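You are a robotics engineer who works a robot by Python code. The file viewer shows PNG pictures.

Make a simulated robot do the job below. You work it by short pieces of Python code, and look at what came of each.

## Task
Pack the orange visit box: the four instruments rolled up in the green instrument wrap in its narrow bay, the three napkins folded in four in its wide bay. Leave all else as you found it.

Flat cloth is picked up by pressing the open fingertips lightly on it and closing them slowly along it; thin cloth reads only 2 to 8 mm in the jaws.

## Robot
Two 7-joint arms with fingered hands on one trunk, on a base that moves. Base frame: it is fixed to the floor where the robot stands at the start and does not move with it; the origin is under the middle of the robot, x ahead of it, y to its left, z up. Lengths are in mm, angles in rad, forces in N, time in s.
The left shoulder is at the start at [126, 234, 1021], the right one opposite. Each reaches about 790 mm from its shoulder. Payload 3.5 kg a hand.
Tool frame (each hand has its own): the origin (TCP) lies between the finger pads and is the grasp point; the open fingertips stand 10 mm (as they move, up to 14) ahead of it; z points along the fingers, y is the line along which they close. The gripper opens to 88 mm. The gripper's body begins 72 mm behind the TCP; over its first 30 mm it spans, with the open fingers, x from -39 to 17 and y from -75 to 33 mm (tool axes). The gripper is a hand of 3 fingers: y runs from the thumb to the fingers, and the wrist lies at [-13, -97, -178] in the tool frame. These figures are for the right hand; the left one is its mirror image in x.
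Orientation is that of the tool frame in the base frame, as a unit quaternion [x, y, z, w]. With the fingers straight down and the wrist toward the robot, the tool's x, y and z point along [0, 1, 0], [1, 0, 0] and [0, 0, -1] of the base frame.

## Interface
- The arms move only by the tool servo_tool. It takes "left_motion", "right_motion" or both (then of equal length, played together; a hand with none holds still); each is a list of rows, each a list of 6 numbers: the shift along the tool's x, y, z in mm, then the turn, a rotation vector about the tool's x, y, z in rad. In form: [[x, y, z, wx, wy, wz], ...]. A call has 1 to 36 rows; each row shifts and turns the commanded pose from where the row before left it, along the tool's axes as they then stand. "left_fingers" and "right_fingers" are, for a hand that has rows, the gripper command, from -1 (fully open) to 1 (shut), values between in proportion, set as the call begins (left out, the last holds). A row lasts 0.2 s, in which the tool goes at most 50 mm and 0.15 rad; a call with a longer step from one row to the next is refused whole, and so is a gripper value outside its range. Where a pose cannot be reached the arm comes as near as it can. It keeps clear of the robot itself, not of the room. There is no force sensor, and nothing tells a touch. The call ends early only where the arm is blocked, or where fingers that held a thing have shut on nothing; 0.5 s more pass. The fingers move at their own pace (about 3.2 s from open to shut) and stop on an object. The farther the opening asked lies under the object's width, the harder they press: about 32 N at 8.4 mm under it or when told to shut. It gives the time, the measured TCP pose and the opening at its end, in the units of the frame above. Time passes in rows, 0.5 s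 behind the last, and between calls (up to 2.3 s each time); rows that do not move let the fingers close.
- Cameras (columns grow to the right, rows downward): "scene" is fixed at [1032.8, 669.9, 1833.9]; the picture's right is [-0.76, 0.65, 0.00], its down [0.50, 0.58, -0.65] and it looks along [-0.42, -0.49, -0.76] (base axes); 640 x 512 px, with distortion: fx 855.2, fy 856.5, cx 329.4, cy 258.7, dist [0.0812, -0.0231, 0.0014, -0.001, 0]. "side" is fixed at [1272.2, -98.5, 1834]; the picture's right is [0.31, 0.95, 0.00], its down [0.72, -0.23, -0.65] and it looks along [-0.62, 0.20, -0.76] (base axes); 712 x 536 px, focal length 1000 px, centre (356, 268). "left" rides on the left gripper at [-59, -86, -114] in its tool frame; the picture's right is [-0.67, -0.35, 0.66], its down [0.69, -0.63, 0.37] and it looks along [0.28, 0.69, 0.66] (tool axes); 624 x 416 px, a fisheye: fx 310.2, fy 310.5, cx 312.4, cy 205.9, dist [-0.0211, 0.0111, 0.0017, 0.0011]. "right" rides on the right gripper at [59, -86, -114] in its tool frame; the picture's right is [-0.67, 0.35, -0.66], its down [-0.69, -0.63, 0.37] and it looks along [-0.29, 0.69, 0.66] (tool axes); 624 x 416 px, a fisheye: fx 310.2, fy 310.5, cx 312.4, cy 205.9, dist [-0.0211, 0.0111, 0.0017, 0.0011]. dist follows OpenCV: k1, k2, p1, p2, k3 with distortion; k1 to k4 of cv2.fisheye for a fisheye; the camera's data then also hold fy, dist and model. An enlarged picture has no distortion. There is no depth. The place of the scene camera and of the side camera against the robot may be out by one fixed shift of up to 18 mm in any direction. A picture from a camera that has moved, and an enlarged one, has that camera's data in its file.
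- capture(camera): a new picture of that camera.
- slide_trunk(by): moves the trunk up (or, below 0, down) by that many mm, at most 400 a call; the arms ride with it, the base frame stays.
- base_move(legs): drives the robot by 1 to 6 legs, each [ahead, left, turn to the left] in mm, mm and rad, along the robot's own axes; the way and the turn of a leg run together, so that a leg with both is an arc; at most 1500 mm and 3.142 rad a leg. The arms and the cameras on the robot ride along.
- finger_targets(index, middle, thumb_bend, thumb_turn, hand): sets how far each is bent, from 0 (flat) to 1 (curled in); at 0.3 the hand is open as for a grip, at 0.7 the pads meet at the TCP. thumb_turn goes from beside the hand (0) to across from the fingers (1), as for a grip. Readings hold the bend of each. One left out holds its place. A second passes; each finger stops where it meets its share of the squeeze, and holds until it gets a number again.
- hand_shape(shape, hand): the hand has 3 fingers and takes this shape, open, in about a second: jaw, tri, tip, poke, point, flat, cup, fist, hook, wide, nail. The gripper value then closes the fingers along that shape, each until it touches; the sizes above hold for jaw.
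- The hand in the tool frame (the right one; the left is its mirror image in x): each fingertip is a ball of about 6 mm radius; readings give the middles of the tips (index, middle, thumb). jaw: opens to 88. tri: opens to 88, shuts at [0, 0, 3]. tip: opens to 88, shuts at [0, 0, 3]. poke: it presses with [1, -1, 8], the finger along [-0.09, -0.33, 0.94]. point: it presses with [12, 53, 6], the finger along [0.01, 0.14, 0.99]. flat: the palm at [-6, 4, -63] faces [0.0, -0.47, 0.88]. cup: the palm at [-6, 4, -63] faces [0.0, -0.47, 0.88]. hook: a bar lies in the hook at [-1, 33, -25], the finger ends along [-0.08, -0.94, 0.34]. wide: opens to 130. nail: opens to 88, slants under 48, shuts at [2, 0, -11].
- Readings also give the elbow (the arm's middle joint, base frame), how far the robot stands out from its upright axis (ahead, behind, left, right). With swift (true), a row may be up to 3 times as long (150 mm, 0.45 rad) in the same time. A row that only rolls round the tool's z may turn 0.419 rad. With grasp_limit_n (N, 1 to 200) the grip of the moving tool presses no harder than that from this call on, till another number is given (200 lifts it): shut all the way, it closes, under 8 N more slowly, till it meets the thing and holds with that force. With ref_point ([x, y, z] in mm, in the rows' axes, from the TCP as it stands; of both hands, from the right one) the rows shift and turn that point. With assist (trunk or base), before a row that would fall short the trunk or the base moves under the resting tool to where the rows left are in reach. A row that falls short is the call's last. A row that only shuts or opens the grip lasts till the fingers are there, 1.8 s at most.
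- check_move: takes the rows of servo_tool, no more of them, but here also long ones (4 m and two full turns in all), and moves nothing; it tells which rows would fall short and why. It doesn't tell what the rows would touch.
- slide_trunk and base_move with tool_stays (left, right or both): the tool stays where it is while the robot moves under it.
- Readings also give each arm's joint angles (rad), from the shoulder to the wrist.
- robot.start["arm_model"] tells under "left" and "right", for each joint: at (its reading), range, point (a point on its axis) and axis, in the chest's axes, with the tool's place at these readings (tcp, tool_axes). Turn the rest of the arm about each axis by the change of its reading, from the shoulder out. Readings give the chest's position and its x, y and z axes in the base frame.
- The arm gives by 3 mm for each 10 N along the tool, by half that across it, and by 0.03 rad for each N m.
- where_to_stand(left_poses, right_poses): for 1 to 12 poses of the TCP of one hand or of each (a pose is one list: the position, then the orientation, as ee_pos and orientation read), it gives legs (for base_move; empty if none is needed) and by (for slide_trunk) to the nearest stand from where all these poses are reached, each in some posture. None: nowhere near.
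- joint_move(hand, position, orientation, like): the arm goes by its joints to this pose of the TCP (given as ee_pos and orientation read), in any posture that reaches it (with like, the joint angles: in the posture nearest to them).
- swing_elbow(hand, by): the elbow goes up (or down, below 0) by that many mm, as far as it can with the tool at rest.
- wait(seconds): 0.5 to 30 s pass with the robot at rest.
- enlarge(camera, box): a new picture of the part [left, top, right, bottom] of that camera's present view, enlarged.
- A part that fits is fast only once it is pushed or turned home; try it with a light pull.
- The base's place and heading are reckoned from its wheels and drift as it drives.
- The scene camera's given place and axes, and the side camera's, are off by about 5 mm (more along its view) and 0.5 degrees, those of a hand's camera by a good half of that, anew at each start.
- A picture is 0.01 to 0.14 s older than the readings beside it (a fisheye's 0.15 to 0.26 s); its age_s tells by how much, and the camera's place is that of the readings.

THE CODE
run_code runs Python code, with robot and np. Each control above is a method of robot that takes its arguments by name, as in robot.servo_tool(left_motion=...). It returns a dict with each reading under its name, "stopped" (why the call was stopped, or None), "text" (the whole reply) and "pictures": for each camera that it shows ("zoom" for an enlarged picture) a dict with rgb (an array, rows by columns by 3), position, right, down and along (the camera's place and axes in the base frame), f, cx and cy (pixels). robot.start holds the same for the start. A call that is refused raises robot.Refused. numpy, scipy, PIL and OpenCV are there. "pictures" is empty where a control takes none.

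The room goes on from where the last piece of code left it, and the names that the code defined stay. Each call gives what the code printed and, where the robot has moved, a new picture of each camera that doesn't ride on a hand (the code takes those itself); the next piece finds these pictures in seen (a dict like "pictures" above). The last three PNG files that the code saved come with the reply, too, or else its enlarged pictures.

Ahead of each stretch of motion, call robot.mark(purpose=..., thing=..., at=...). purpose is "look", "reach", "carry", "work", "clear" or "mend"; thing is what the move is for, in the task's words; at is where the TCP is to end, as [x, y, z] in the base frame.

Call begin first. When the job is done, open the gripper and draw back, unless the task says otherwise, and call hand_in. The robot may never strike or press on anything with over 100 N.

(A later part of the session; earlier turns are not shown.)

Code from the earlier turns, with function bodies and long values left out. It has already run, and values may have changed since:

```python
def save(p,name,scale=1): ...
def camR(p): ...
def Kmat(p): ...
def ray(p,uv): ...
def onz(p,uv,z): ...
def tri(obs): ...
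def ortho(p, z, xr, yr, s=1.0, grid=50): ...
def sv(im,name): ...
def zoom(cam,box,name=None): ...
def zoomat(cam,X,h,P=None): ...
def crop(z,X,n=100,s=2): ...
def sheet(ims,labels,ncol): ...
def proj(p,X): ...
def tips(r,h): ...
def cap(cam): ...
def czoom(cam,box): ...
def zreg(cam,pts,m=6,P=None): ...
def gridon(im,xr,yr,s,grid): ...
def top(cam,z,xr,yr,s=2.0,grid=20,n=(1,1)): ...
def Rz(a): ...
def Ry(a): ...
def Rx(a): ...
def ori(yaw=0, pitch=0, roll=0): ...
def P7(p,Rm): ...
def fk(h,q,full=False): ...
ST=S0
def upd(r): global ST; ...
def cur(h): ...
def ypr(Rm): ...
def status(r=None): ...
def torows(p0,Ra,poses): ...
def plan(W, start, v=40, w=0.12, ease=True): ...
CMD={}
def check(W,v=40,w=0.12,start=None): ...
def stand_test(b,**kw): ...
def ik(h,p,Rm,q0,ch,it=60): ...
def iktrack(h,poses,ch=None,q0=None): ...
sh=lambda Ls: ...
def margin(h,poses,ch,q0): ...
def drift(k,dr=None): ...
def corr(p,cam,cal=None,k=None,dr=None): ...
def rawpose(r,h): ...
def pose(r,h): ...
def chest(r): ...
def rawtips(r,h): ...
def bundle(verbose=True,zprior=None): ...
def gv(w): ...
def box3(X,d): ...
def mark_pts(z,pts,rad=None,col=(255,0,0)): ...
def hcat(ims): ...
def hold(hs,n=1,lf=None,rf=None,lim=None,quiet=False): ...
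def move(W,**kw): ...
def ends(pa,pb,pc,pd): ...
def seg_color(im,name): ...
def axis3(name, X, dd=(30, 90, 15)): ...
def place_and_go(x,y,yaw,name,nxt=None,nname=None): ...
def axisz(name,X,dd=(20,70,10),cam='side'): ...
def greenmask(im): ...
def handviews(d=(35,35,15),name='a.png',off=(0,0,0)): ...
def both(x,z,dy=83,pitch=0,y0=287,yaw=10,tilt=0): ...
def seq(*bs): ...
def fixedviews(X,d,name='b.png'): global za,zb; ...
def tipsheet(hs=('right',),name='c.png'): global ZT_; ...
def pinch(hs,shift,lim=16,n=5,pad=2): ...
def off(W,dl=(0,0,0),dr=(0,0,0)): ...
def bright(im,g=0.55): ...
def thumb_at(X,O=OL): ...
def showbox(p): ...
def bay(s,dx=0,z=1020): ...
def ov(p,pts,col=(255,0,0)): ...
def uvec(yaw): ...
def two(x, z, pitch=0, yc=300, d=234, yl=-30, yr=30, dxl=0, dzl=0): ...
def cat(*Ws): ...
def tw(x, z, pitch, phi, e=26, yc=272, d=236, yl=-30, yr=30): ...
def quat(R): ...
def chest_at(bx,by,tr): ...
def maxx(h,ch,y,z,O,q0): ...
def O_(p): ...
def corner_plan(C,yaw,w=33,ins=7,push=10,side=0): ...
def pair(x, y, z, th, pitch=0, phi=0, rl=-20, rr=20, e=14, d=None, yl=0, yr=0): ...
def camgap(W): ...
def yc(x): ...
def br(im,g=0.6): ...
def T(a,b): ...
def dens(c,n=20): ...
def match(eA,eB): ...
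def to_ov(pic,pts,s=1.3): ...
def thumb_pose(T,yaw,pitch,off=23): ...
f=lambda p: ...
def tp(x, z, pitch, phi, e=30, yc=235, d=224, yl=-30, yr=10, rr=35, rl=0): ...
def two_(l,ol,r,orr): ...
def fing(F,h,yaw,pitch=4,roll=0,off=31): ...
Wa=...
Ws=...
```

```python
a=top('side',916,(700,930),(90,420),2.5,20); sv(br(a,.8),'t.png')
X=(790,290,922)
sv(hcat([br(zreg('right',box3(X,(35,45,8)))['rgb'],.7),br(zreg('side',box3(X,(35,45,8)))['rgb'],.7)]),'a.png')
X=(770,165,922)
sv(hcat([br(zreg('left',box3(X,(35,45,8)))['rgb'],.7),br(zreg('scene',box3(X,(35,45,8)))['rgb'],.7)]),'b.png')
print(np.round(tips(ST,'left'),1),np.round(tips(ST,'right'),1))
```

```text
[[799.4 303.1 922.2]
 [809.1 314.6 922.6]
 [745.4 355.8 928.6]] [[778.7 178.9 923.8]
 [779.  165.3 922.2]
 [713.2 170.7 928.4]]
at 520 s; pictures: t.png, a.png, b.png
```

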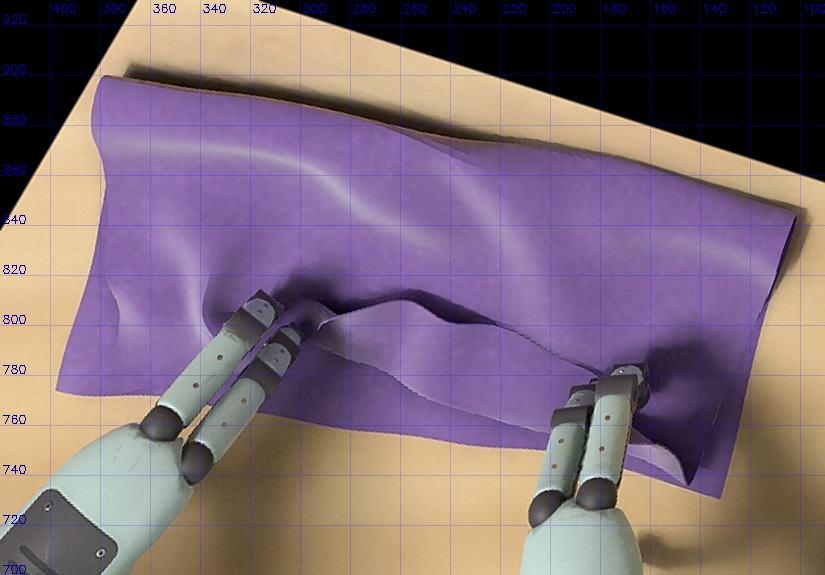

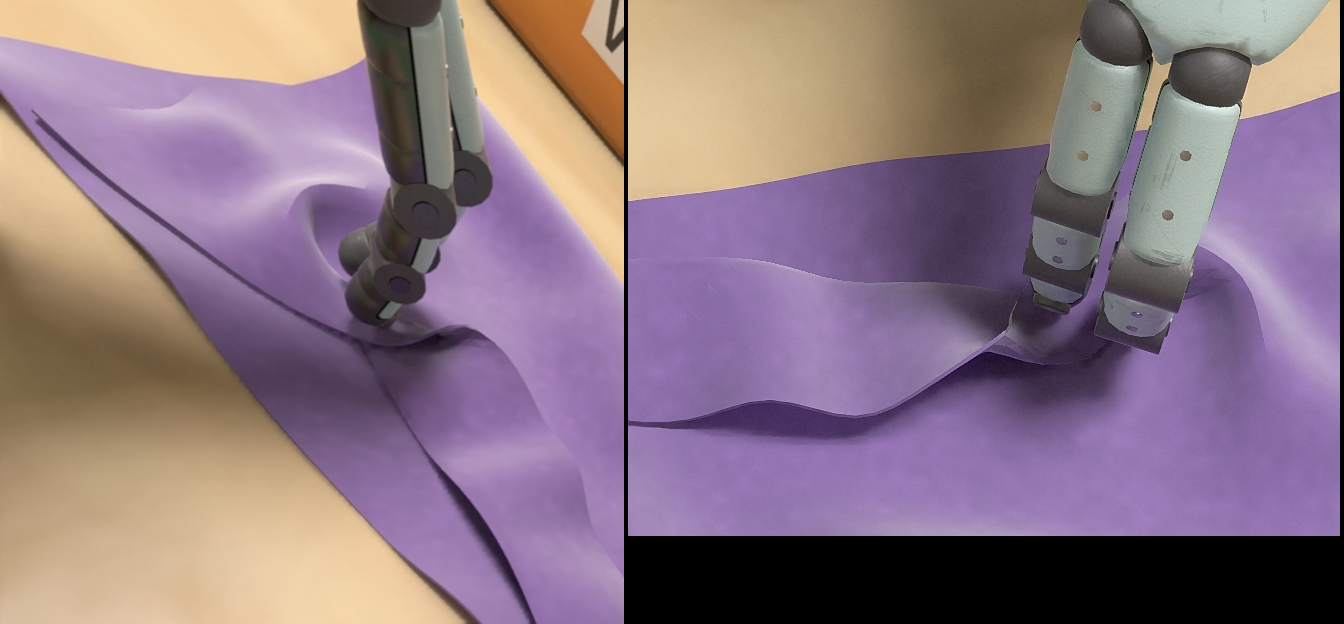

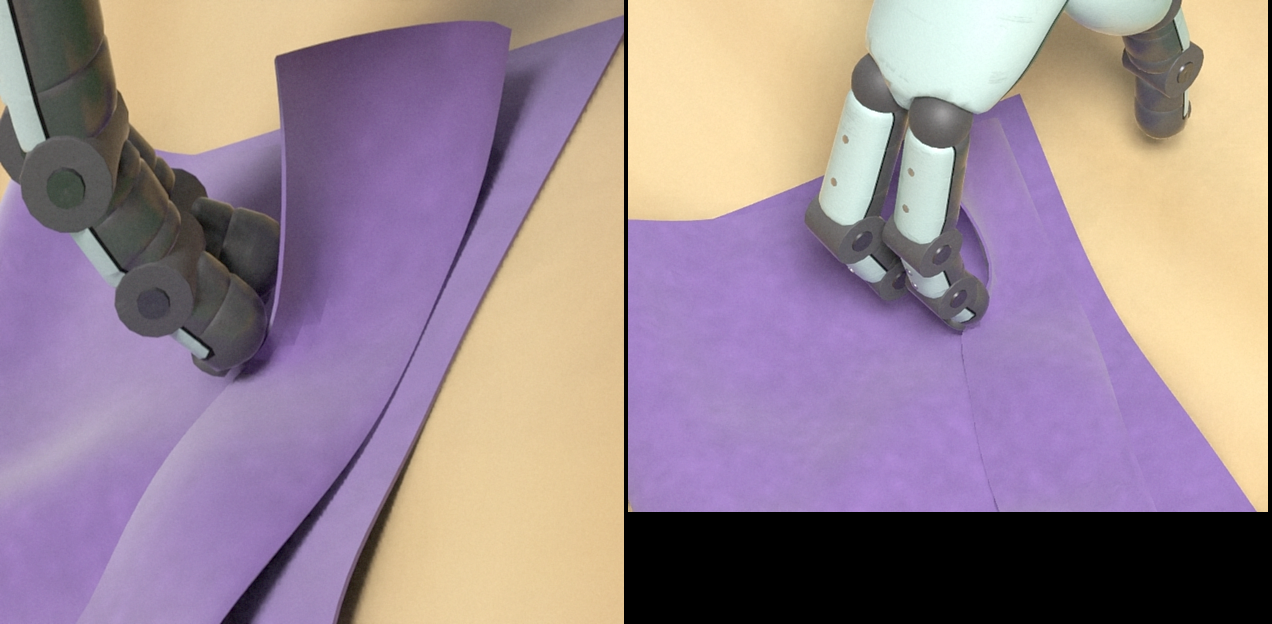

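```python
X=(757,148,928)
q1=zreg('left',box3(X,(25,30,15))); q2=zreg('side',box3(X,(25,30,15))); q3=zreg('right',box3(X,(25,30,15)))
sv(hcat([br(q1['rgb'],.7),br(q2['rgb'],.7)]),'a.png'); sv(br(q3['rgb'],.7),'b.png')
```

```text
at 520 s; pictures: a.png, b.png
```

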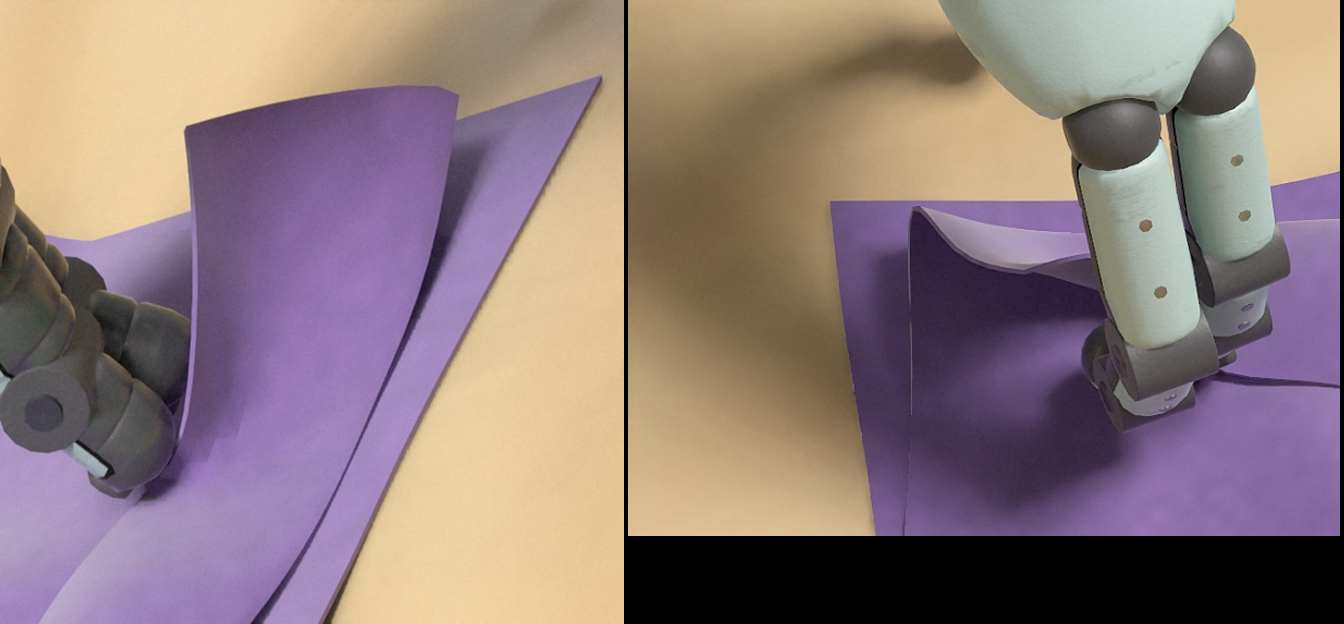

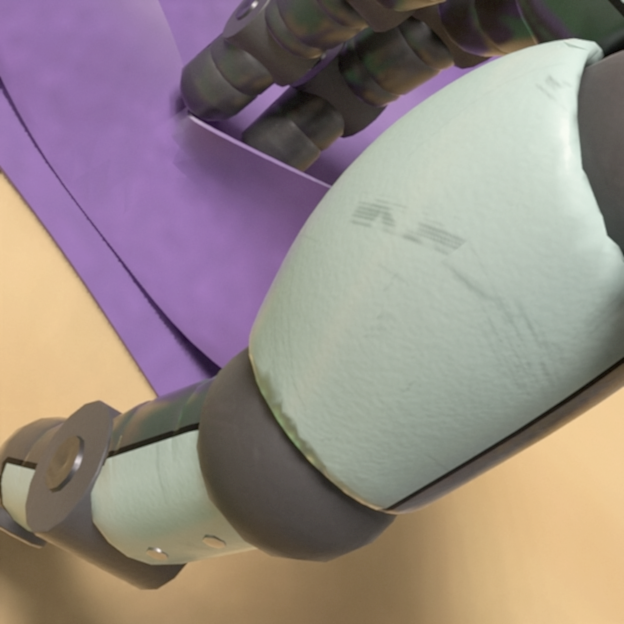

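```python
print('corner',tri([(q1,(187,128)),(q2,(1022-628,272))]))
print('apex',tri([(q1,(445,90)),(q2,(918-628,208))]))
print('bottom corner',tri([(q1,(601,76)),(q2,(831-628,201))]))
for a in [(250,110),(320,95),(380,87)]:
    rs=[tri([(q1,a),(q2,b)]) for b in dens([(394,272),(360,266),(330,248),(305,222),(290,208)],20)]; i=int(np.argmin([sum(r[1]) for r in rs])); print(a,rs[i])
for a in [(193,200),(196,280),(193,360)]:
    rs=[tri([(q1,a),(q3,b)]) for b in dens([(330,185),(190,115)],80)]; i=int(np.argmin([sum(r[1]) for r in rs])); print(a,i,rs[i])
```

```text
corner (array([768.31, 150.88, 940.93]), [1.6, 1.6])
apex (array([743.19, 143.45, 925.36]), [1.4, 1.4])
bottom corner (array([729.98, 133.93, 911.93]), [1.5, 1.5])
(250, 110) (array([763.29, 148.9 , 937.  ]), [0.0, 0.0])
(320, 95) (array([756.69, 145.73, 932.58]), [0.0, 0.0])
(380, 87) (array([750.67, 144.49, 929.2 ]), [0.0, 0.0])
(193, 200) 0 (array([768.36, 159.47, 936.25]), [0.6, 0.6])
(196, 280) 23 (array([770.23, 164.48, 930.1 ]), [0.0, 0.0])
(193, 360) 50 (array([771.62, 171.3 , 924.68]), [0.0, 0.0])
at 520 s; pictures: none, as the robot has not moved
```

```python
X=(790,365,916)
q4=zreg('right',box3(X,(35,40,4))); q5=zreg('side',box3(X,(35,40,4))); q6=zreg('left',box3(X,(35,40,4)))
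sv(hcat([br(q4['rgb'],.7),br(q5['rgb'],.7)]),'a.png'); sv(br(q6['rgb'],.7),'b.png')
c=top('left',914,(740,860),(280,420),4,10,(2,2)); sv(br(c,.7),'c.png')
```

```text
at 520 s; pictures: a.png, b.png, c.png
```

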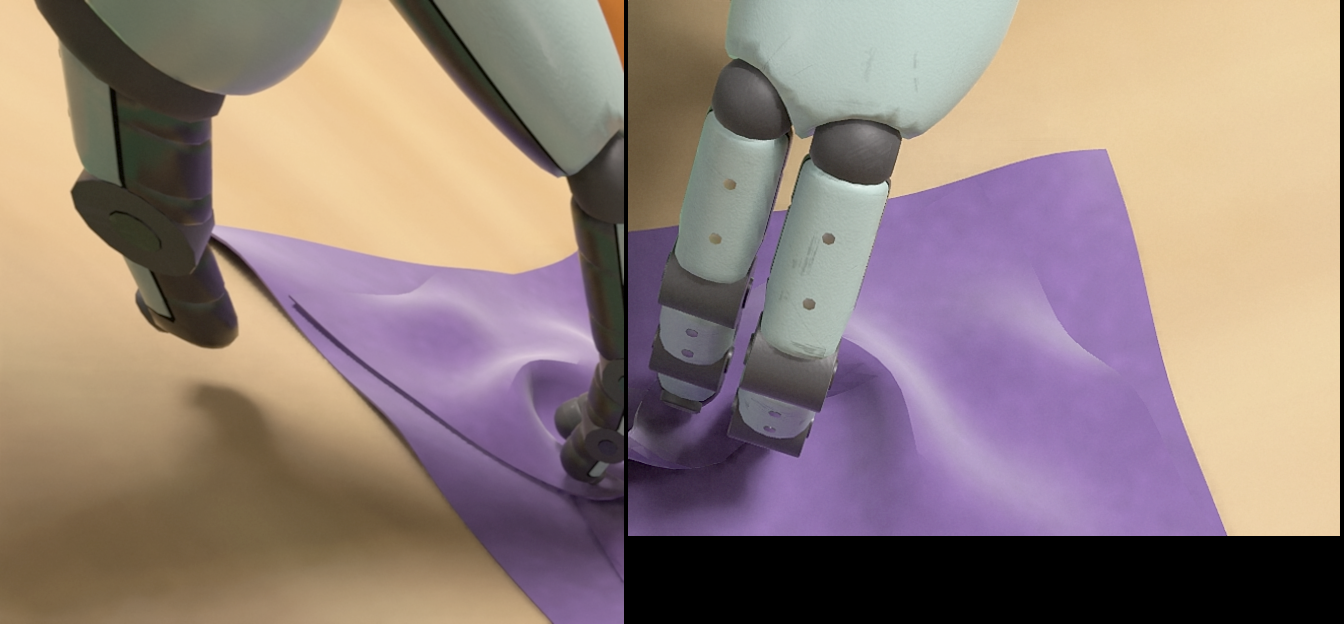

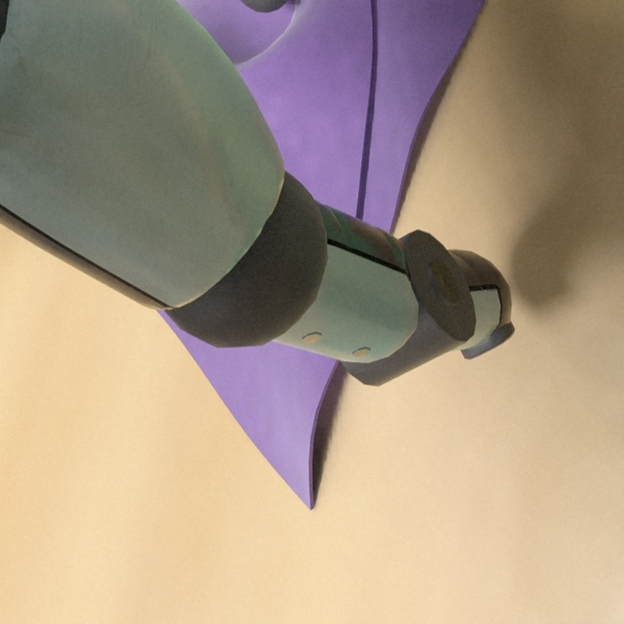

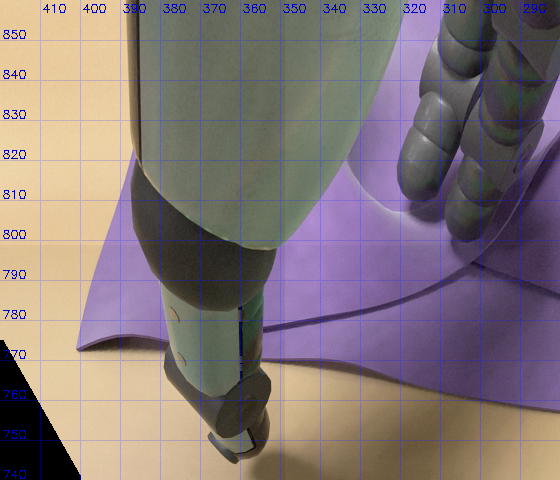

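```python
print(onz(q4,(290,298),914))
pr,Ar=CMD['right']
W=dict(left=[fing((804.3,308.5,918),'left',-40,4,0,38)],right=[(pr+[1,0,-5.5],Ar)])
robot.mark(purpose="mend", thing="purple napkin (smooth the hem)", at=fing((775,338,918),'left',-40,4,0,38)[0].round().tolist())
move(W,v=6,usecmd=True)
print(np.round(tips(ST,'left'),1),np.round(tips(ST,'right'),1))
move(dict(left=[fing((776,337,917.5),'left',-40,4,0,38)]),v=10,usecmd=True)
print(np.round(tips(ST,'left'),1))
fixedviews((800,255,925),(80,150,20))
sv(hcat([cap('left')['rgb'],cap('right')['rgb']]),'h.png')
a=top('side',914,(700,930),(90,420),2.5,20); sv(br(a,.8),'t.png')
```

```text
[[774.57 374.57 914.  ]]
left 1 rows -> [774.2, 331.9, 924.2] [-40.0, 3.5, 0.1] err [0.1, 0.7, 0.6] w 61.9 bend [0.42, 0.41, 0.42, 0.99] elb [616.0, 665.0, 1155.0]
right 1 rows -> [747.4, 172.6, 923.6] [3.1, 3.5, 6.0] err [0.2, 0.6, 0.9] w 52.4 bend [0.45, 0.47, 0.47, 1.0] elb [698.0, -133.0, 1195.0]
["left joints allow a turn about the tool's z of: [2.443, -1.222]", "right joints allow a turn about the tool's z of: [5.411, -1.047]"]
[[799.4 304.  919.1]
 [808.4 315.1 919.3]
 [744.7 356.3 925.1]] [[779.6 179.3 919.2]
 [779.7 165.8 917.6]
 [714.1 171.1 923.7]]
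left 6 rows -> [746.0, 359.2, 924.0] [-40.2, 3.5, 0.1] err [0.2, -0.5, 0.9] w 64.3 bend [0.41, 0.4, 0.42, 0.99] elb [586.0, 690.0, 1164.0]
["left joints allow a turn about the tool's z of: [4.887, -1.047]"]
[[771.4 330.7 917.6]
 [781.7 341.4 918. ]
 [716.6 383.7 924.9]]
at 522 s; pictures: scene, side, b.png, h.png, t.png
```

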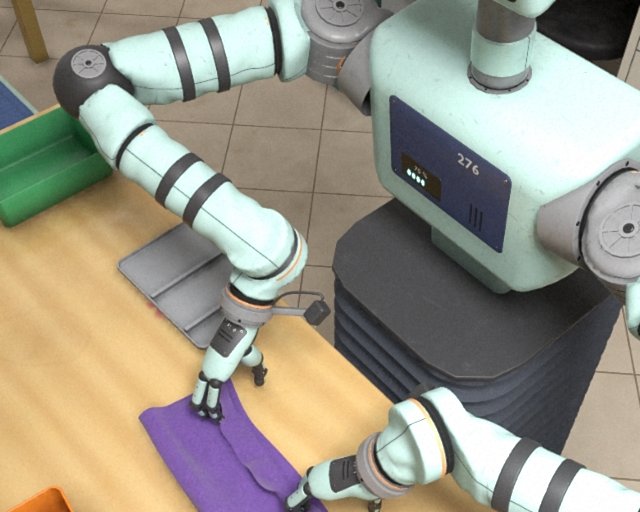

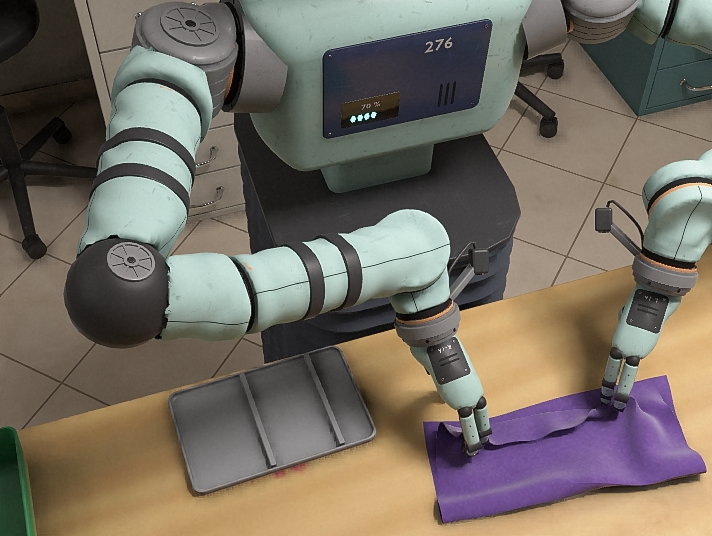

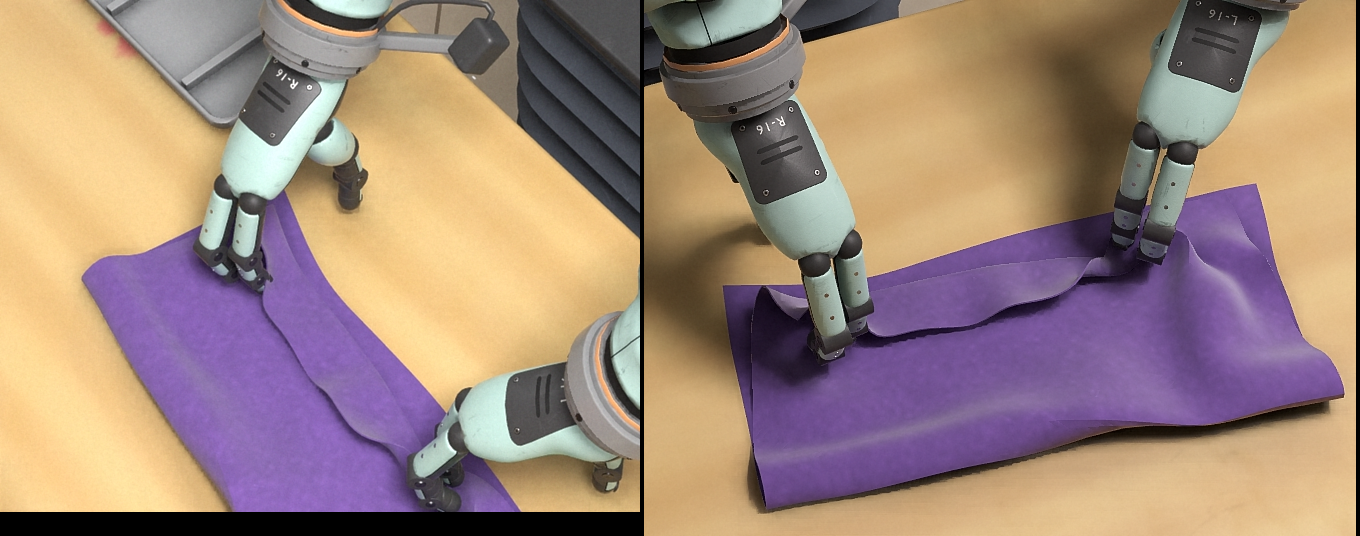

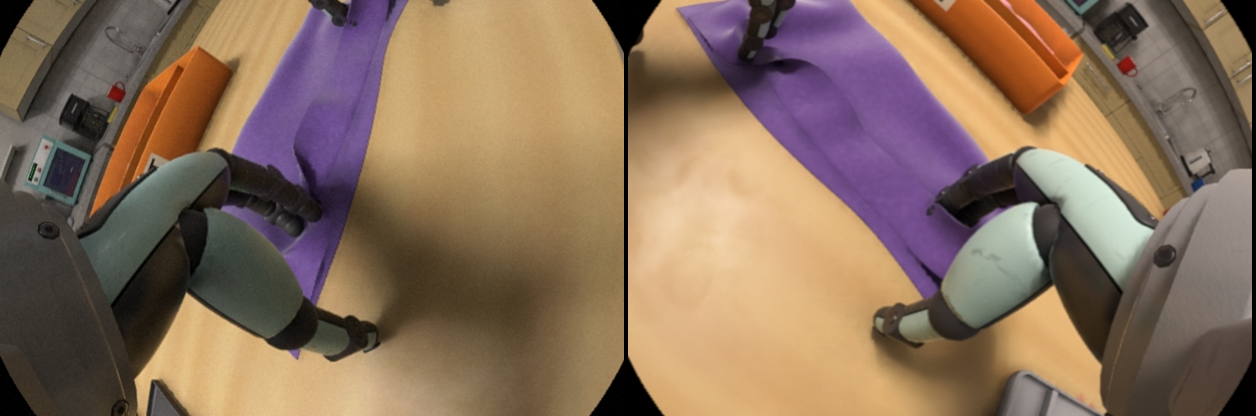

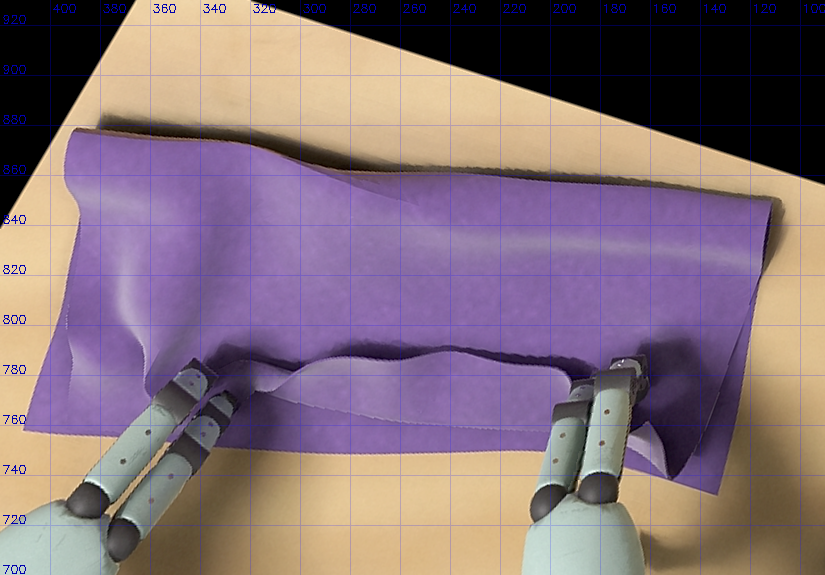

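```python
W=dict(left=[fing((776,338,934),'left',-40,4,0,38),fing((776,380,934),'left',-40,4,0,38),fing((777,382,917),'left',-40,4,0,38)],
       right=[fing((783,171,922.5),'right',3,4,5,33),fing((782,160,924),'right',3,3,3,33),fing((780,154,926),'right',3,2,0,33)])
move(W,chk=True,usecmd=True)
robot.mark(purpose="mend", thing="purple napkin (turn the hem over by its corner)", at=W['right'][-1][0].round().tolist())
move(W,v=14,usecmd=True)
print(np.round(tips(ST,'left'),1),np.round(tips(ST,'right'),1))
X=(757,150,928)
q1=zreg('left',box3(X,(25,30,15))); q2=zreg('side',box3(X,(25,30,15))); q3=zreg('scene',box3(X,(25,30,15)))
sv(hcat([br(q1['rgb'],.7),br(q2['rgb'],.7)]),'a.png'); sv(br(q3['rgb'],.7),'b.png')
a=top('side',914,(700,930),(90,420),2.5,20); sv(br(a,.8),'t.png')
```

```text
2 rows; every row is in reach
left fingertips at the last pose, as now bent (base frame): [[768.0, 378.0, 915.0], [779.0, 388.0, 915.0], [714.0, 430.0, 922.0]]
right fingertips at the last pose, as now bent (base frame): [[776.0, 163.0, 926.0], [777.0, 149.0, 926.0], [710.0, 154.0, 929.0]]
left 7 rows -> [747.2, 405.1, 923.9] [-40.0, 3.6, 0.2] err [0.4, 0.4, 1.3] w 62.2 bend [0.41, 0.42, 0.42, 0.99] elb [550.0, 713.0, 1185.0]
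right 7 rows -> [747.6, 155.2, 930.3] [2.9, 1.7, -0.0] err [0.6, 0.9, 0.2] w 53.4 bend [0.45, 0.46, 0.46, 1.0] elb [700.0, -125.0, 1216.0]
["left joints allow a turn about the tool's z of: [4.887, -1.222]", "right joints allow a turn about the tool's z of: [5.411, -1.222]"]
[[772.3 378.2 918.3]
 [781.  388.7 919.4]
 [717.7 429.5 924.9]] [[779.9 161.6 926.4]
 [781.1 147.2 925.8]
 [713.3 153.6 929.6]]
Traceback (most recent call last):
  File "code249", line 10, in <module>
    sv(hcat([br(q1['rgb'],.7),br(q2['rgb'],.7)]),'a.png'); sv(br(q3['rgb'],.7),'b.png')
                ~~^^^^^^^
TypeError: 'NoneType' object is not subscriptable
at 524 s; pictures: scene, side, 1966_zoom.png, 1968_zoom.png
```

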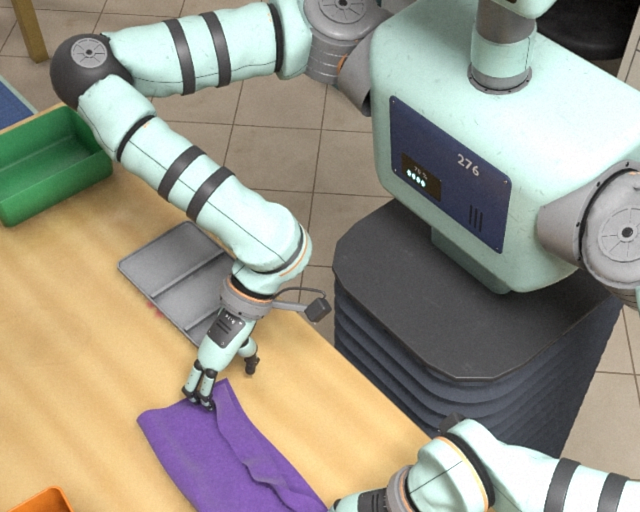

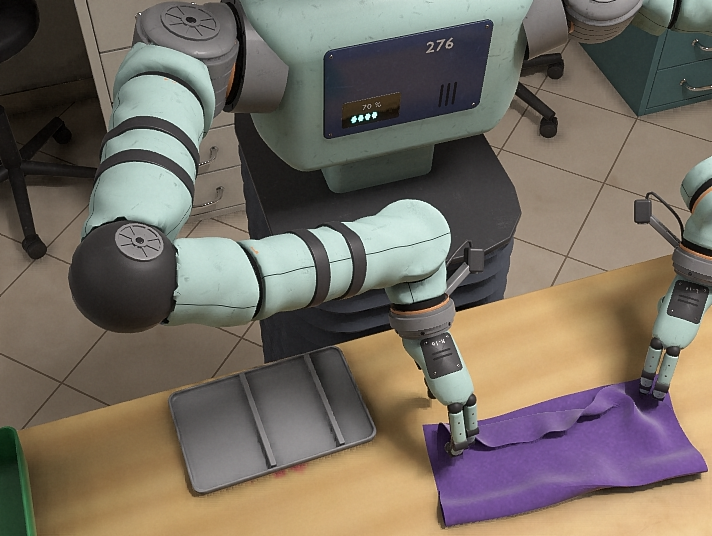

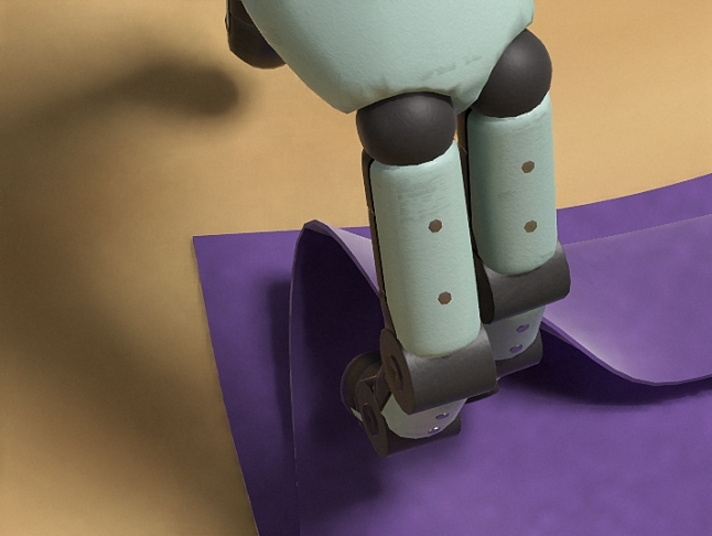

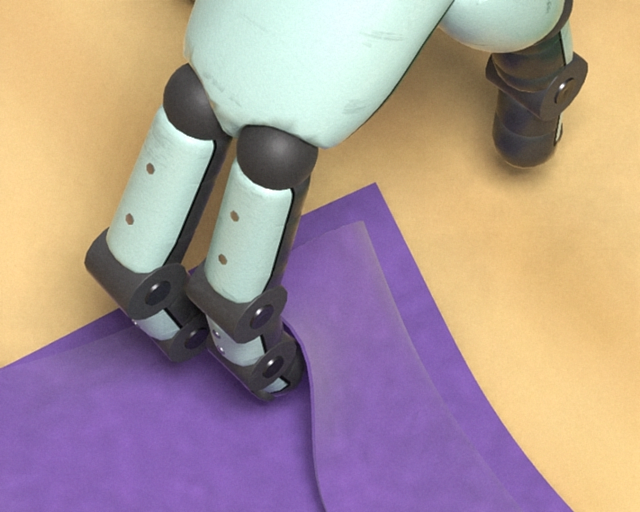

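```python
q1=zreg('right',box3((762,158,930),(25,30,15)))
sv(hcat([br(q1['rgb'],.7),br(zreg('side',box3((790,360,920),(40,45,8)))['rgb'],.7)]),'a.png')
a=top('side',914,(700,930),(90,420),2.5,20); sv(br(a,.8),'t.png')
print('apex',tri([(q2,(312,223)),(q3,(362,222))]))
print('edge',[tri([(q2,b),(q3,a)]) for a,b in [((308,365),(545,322))]])
for a in [(285,322),(300,340),(310,380),(313,430)]:
    rs=[tri([(q3,a),(q2,b)]) for b in dens([(420,280),(480,290),(545,322),(590,360),(630,381),(700,380)],30)]; i=int(np.argmin([sum(r[1]) for r in rs])); print(a,i,rs[i])
```

```text
apex (array([746.35, 147.19, 926.63]), [0.1, 0.1])
edge [(array([777.48, 172.46, 936.15]), [2.2, 2.2])]
(285, 322) 31 (array([774.58, 163.96, 941.38]), [0.0, 0.0])
(300, 340) 36 (array([773.54, 166.52, 937.  ]), [0.0, 0.0])
(310, 380) 53 (array([775.86, 172.19, 932.37]), [0.0, 0.0])
(313, 430) 78 (array([780.07, 178.17, 926.76]), [0.1, 0.1])
at 524 s; pictures: a.png, t.png
```

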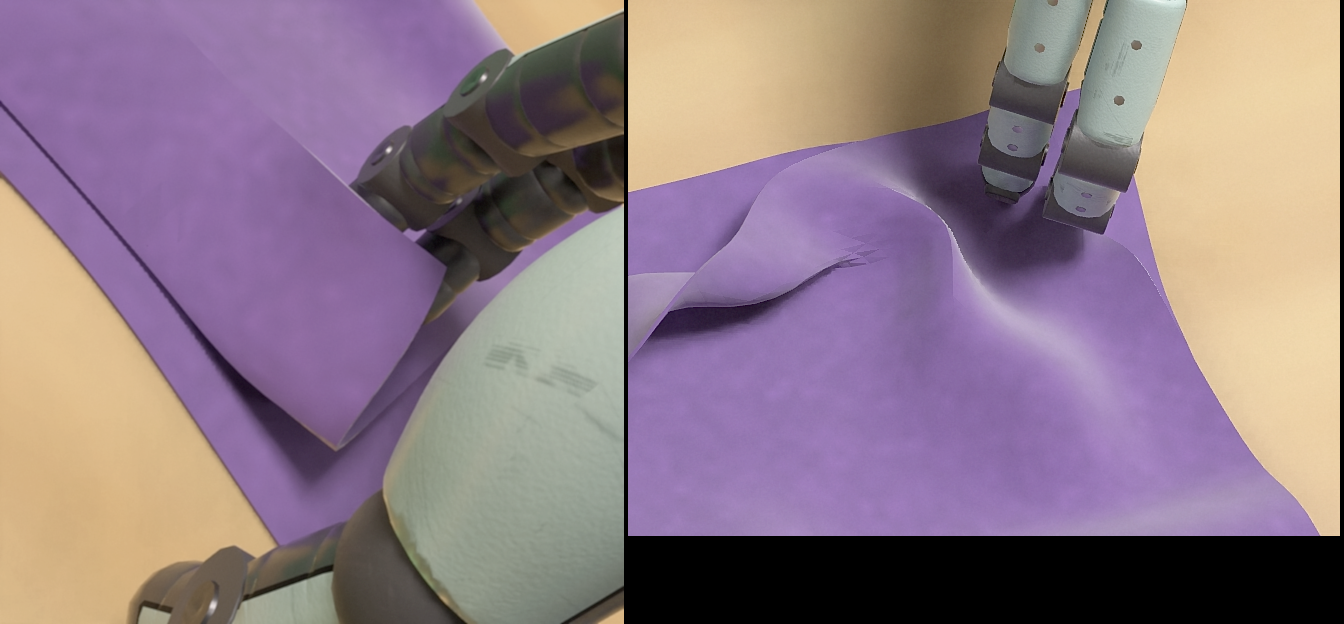

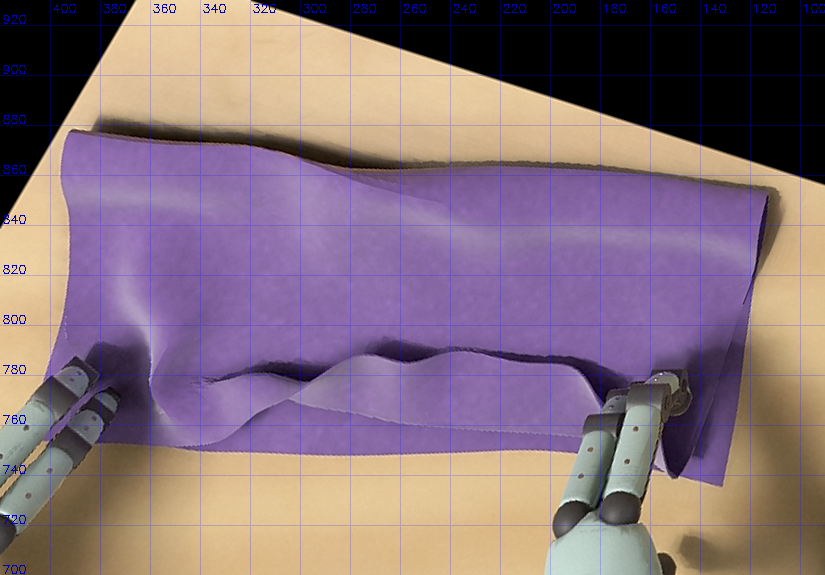

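```python
move(dict(right=[(np.array([755,158,935.]),ori(0,0,0))]),v=3,rf=gv(10),lim=10,usecmd=True)
hold(['right'],1,rf=1,lim=8)
q1=zreg('right',box3((757,158,930),(25,30,15))); q3=zreg('scene',box3((757,158,930),(25,30,15)))
sv(hcat([br(q1['rgb'],.7),br(q3['rgb'],.7)]),'a.png')
a=top('side',914,(700,930),(90,420),2.5,20); sv(br(a,.8),'t.png')
```

```text
right 5 rows -> [754.8, 158.9, 935.3] [0.0, -0.2, 0.1] err [-0.2, 0.9, 0.3] w 10.5 bend [0.7, 0.67, 0.65, 1.0] elb [704.0, -113.0, 1228.0]
["right joints allow a turn about the tool's z of: [5.411, -1.222]"]
right grip [755.0, 158.9, 935.0] w 0.0 bend [0.69, 0.71, 0.7, 1.0] tips [[6.3, 4.0, 4.5], [-9.1, 1.7, 4.3], [0.2, -6.4, 4.1]] t 526.4 None
at 528 s; pictures: scene, side, a.png, t.png
```

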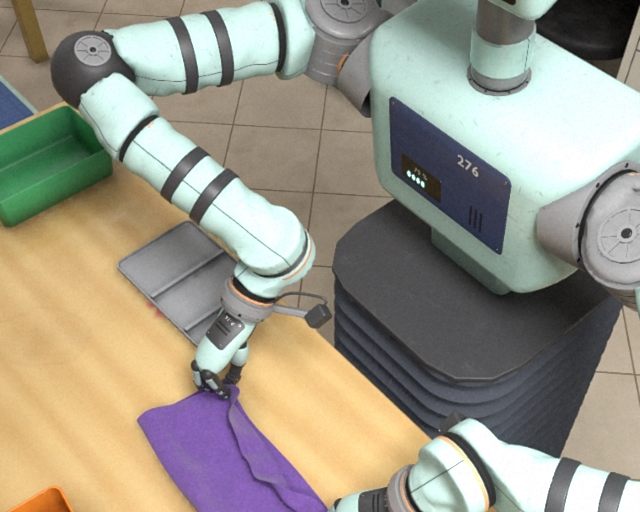

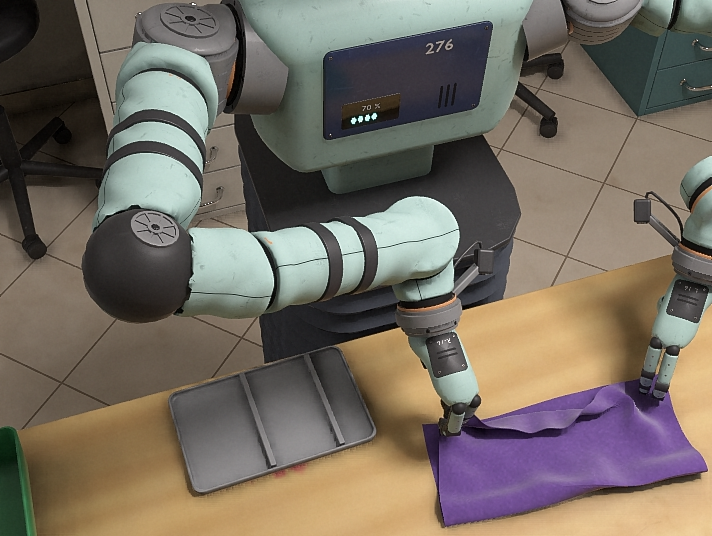

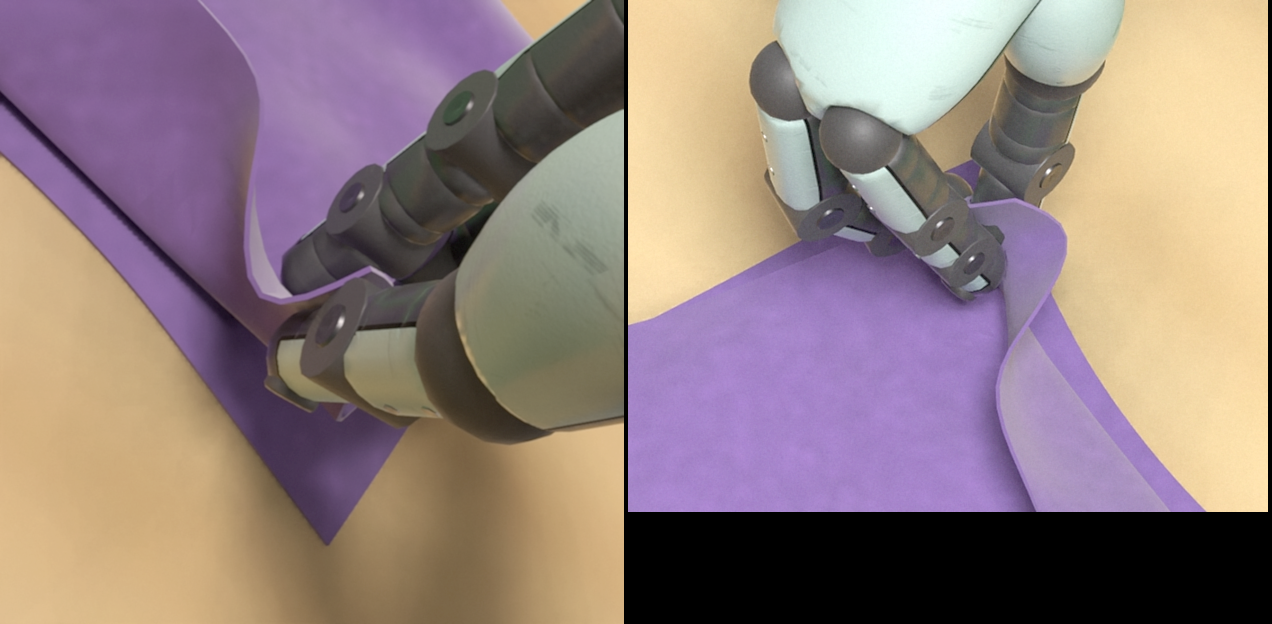

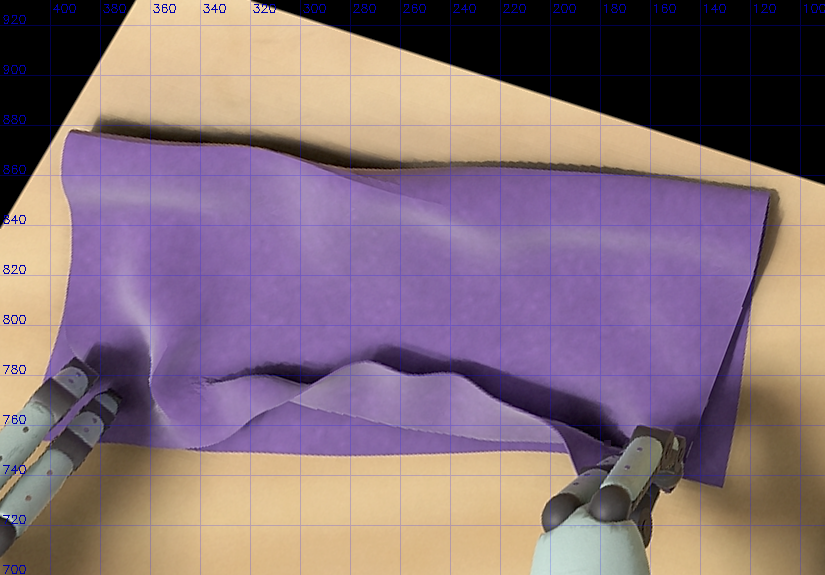

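```python
W=dict(right=[(np.array([752,143,953.]),ori(3,-2,5)),(np.array([742,130,952.]),ori(6,-4,10))])
move(W,chk=True,usecmd=True)
robot.mark(purpose="mend", thing="purple napkin (turn the hem over by its corner)", at=[742,130,952])
move(W,v=8,usecmd=True)
fixedviews((800,255,925),(80,150,20))
sv(hcat([cap('left')['rgb'],cap('right')['rgb']]),'h.png')
a=top('side',914,(700,930),(90,420),2.5,20); sv(br(a,.8),'t.png')
```

```text
2 rows; right hand would fall short: row 2 (row 2: joint 5 at its end (1 is at the shoulder); short by 11.0 mm and 0.07 rad; another posture of the arm reaches the last pose; with assist the robot looks for a place from which the rows are in reach)
right fingertips at the last pose, as now bent (base frame): [[741.0, 138.0, 949.0], [740.0, 123.0, 947.0], [732.0, 132.0, 948.0]]
right 7 rows -> [749.3, 137.5, 952.9] [4.4, -2.9, 7.0] err [7.3, 7.5, 0.9] w 0.0 bend [0.69, 0.71, 0.7, 1.0] elb [673.0, -80.0, 1350.0]
['right hand out of reach, approached as far as the arm can: row 6 (row 6: joint 5 at its end (1 is at the shoulder); short by 6.0 mm and 0.035 rad)', "right joints allow a turn about the tool's z of: [5.061, 0.0]"]
at 530 s; pictures: scene, side, b.png, h.png, t.png
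```

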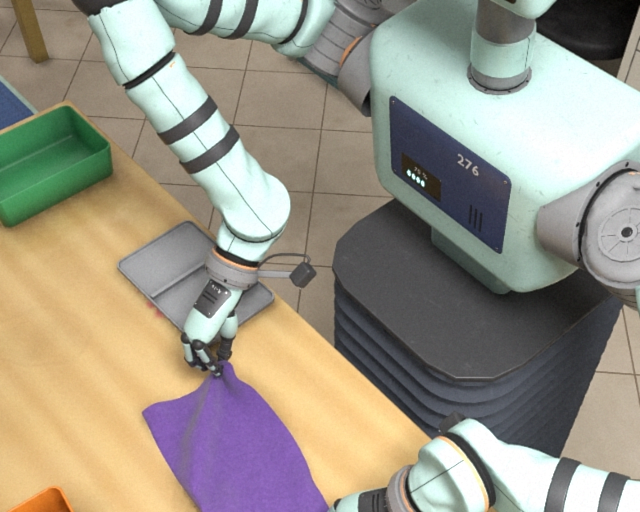

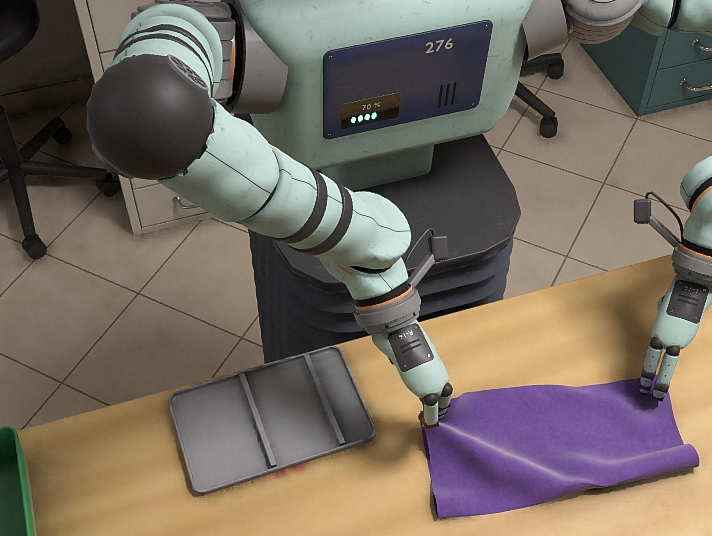

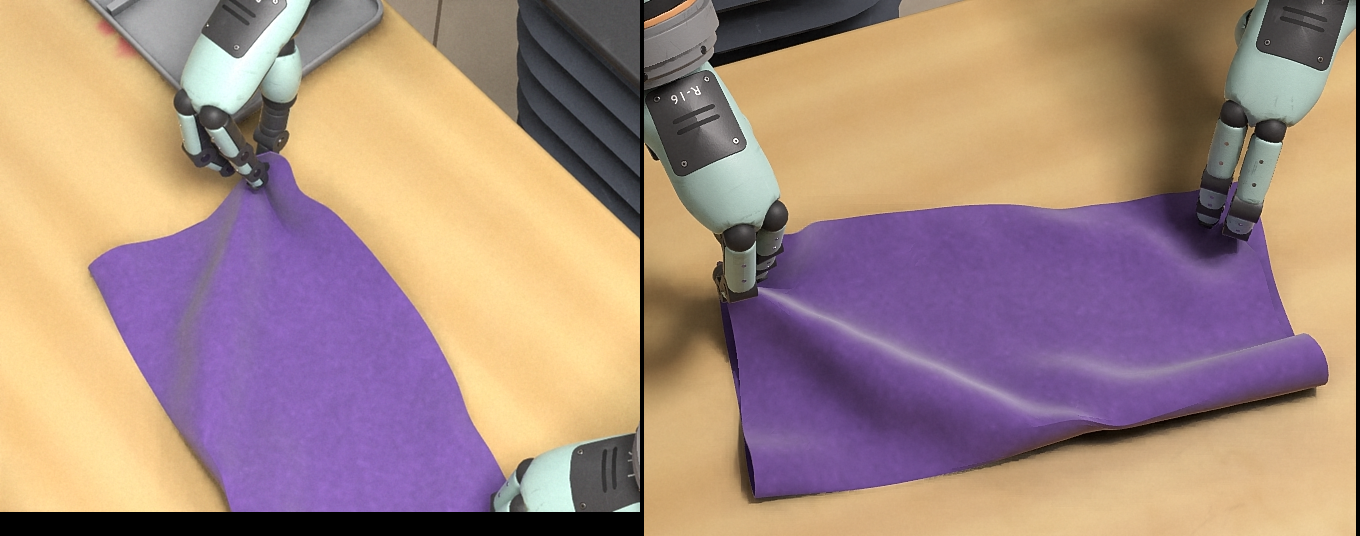

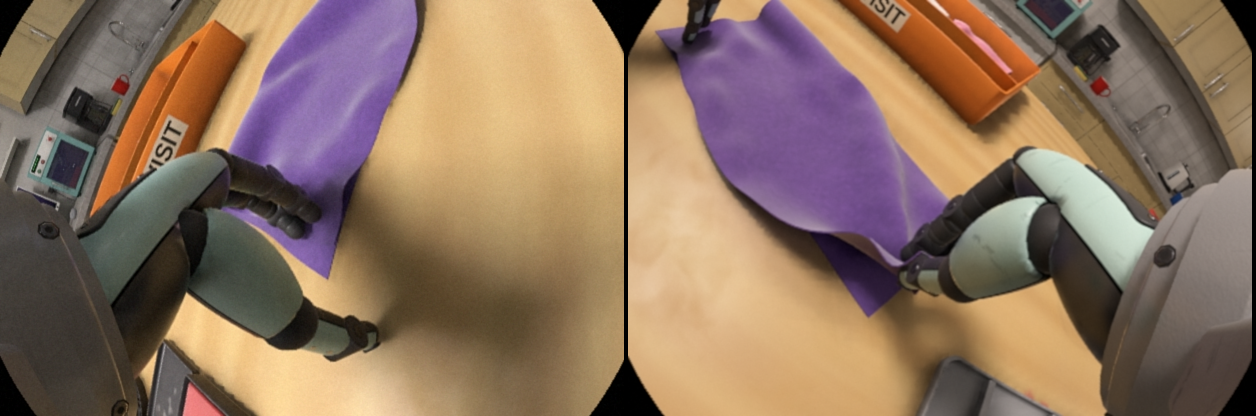

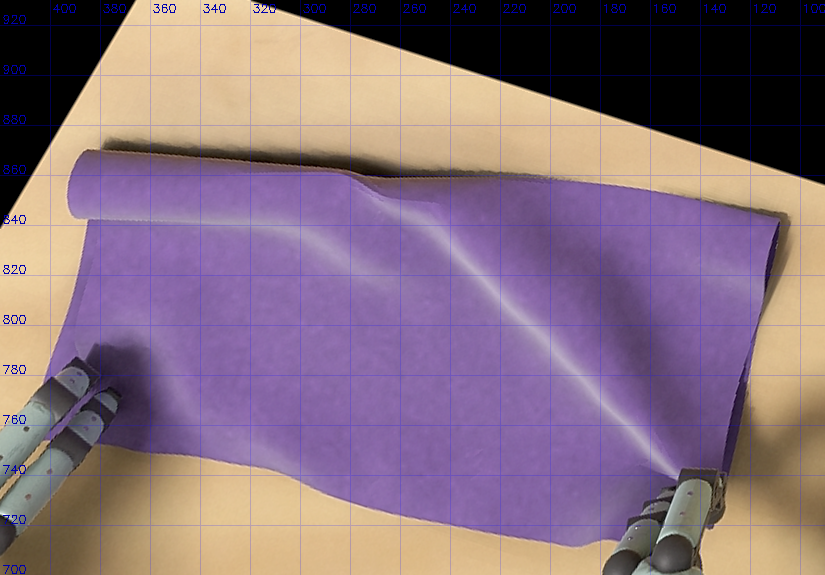

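```python
CMD.pop('right',None)
b=top('right',912,(690,900),(100,420),2.5,20,(2,3)); c=top('left',912,(690,900),(100,420),2.5,20,(2,3)); d=top('scene',912,(690,900),(100,420),2.5,20)
sv(br(b,.8),'a.png'); sv(br(c,.8),'b.png'); sv(br(d,.8),'c.png')
print(np.round(ST['right_joint angles'],2), robot.start['arm_model']['right']['range'])
```

```text
[ 2.17  0.73 -2.22  2.39 -2.86  1.16 -0.96] [[-1.15192, 2.96706], [-0.40143, 2.56563], [-2.56563, 2.56563], [0.03491, 2.51327], [-2.86234, 2.86234], [-2.86234, 2.86234], [-3.00197, 3.00197]]
at 530 s; pictures: a.png, b.png, c.png
```

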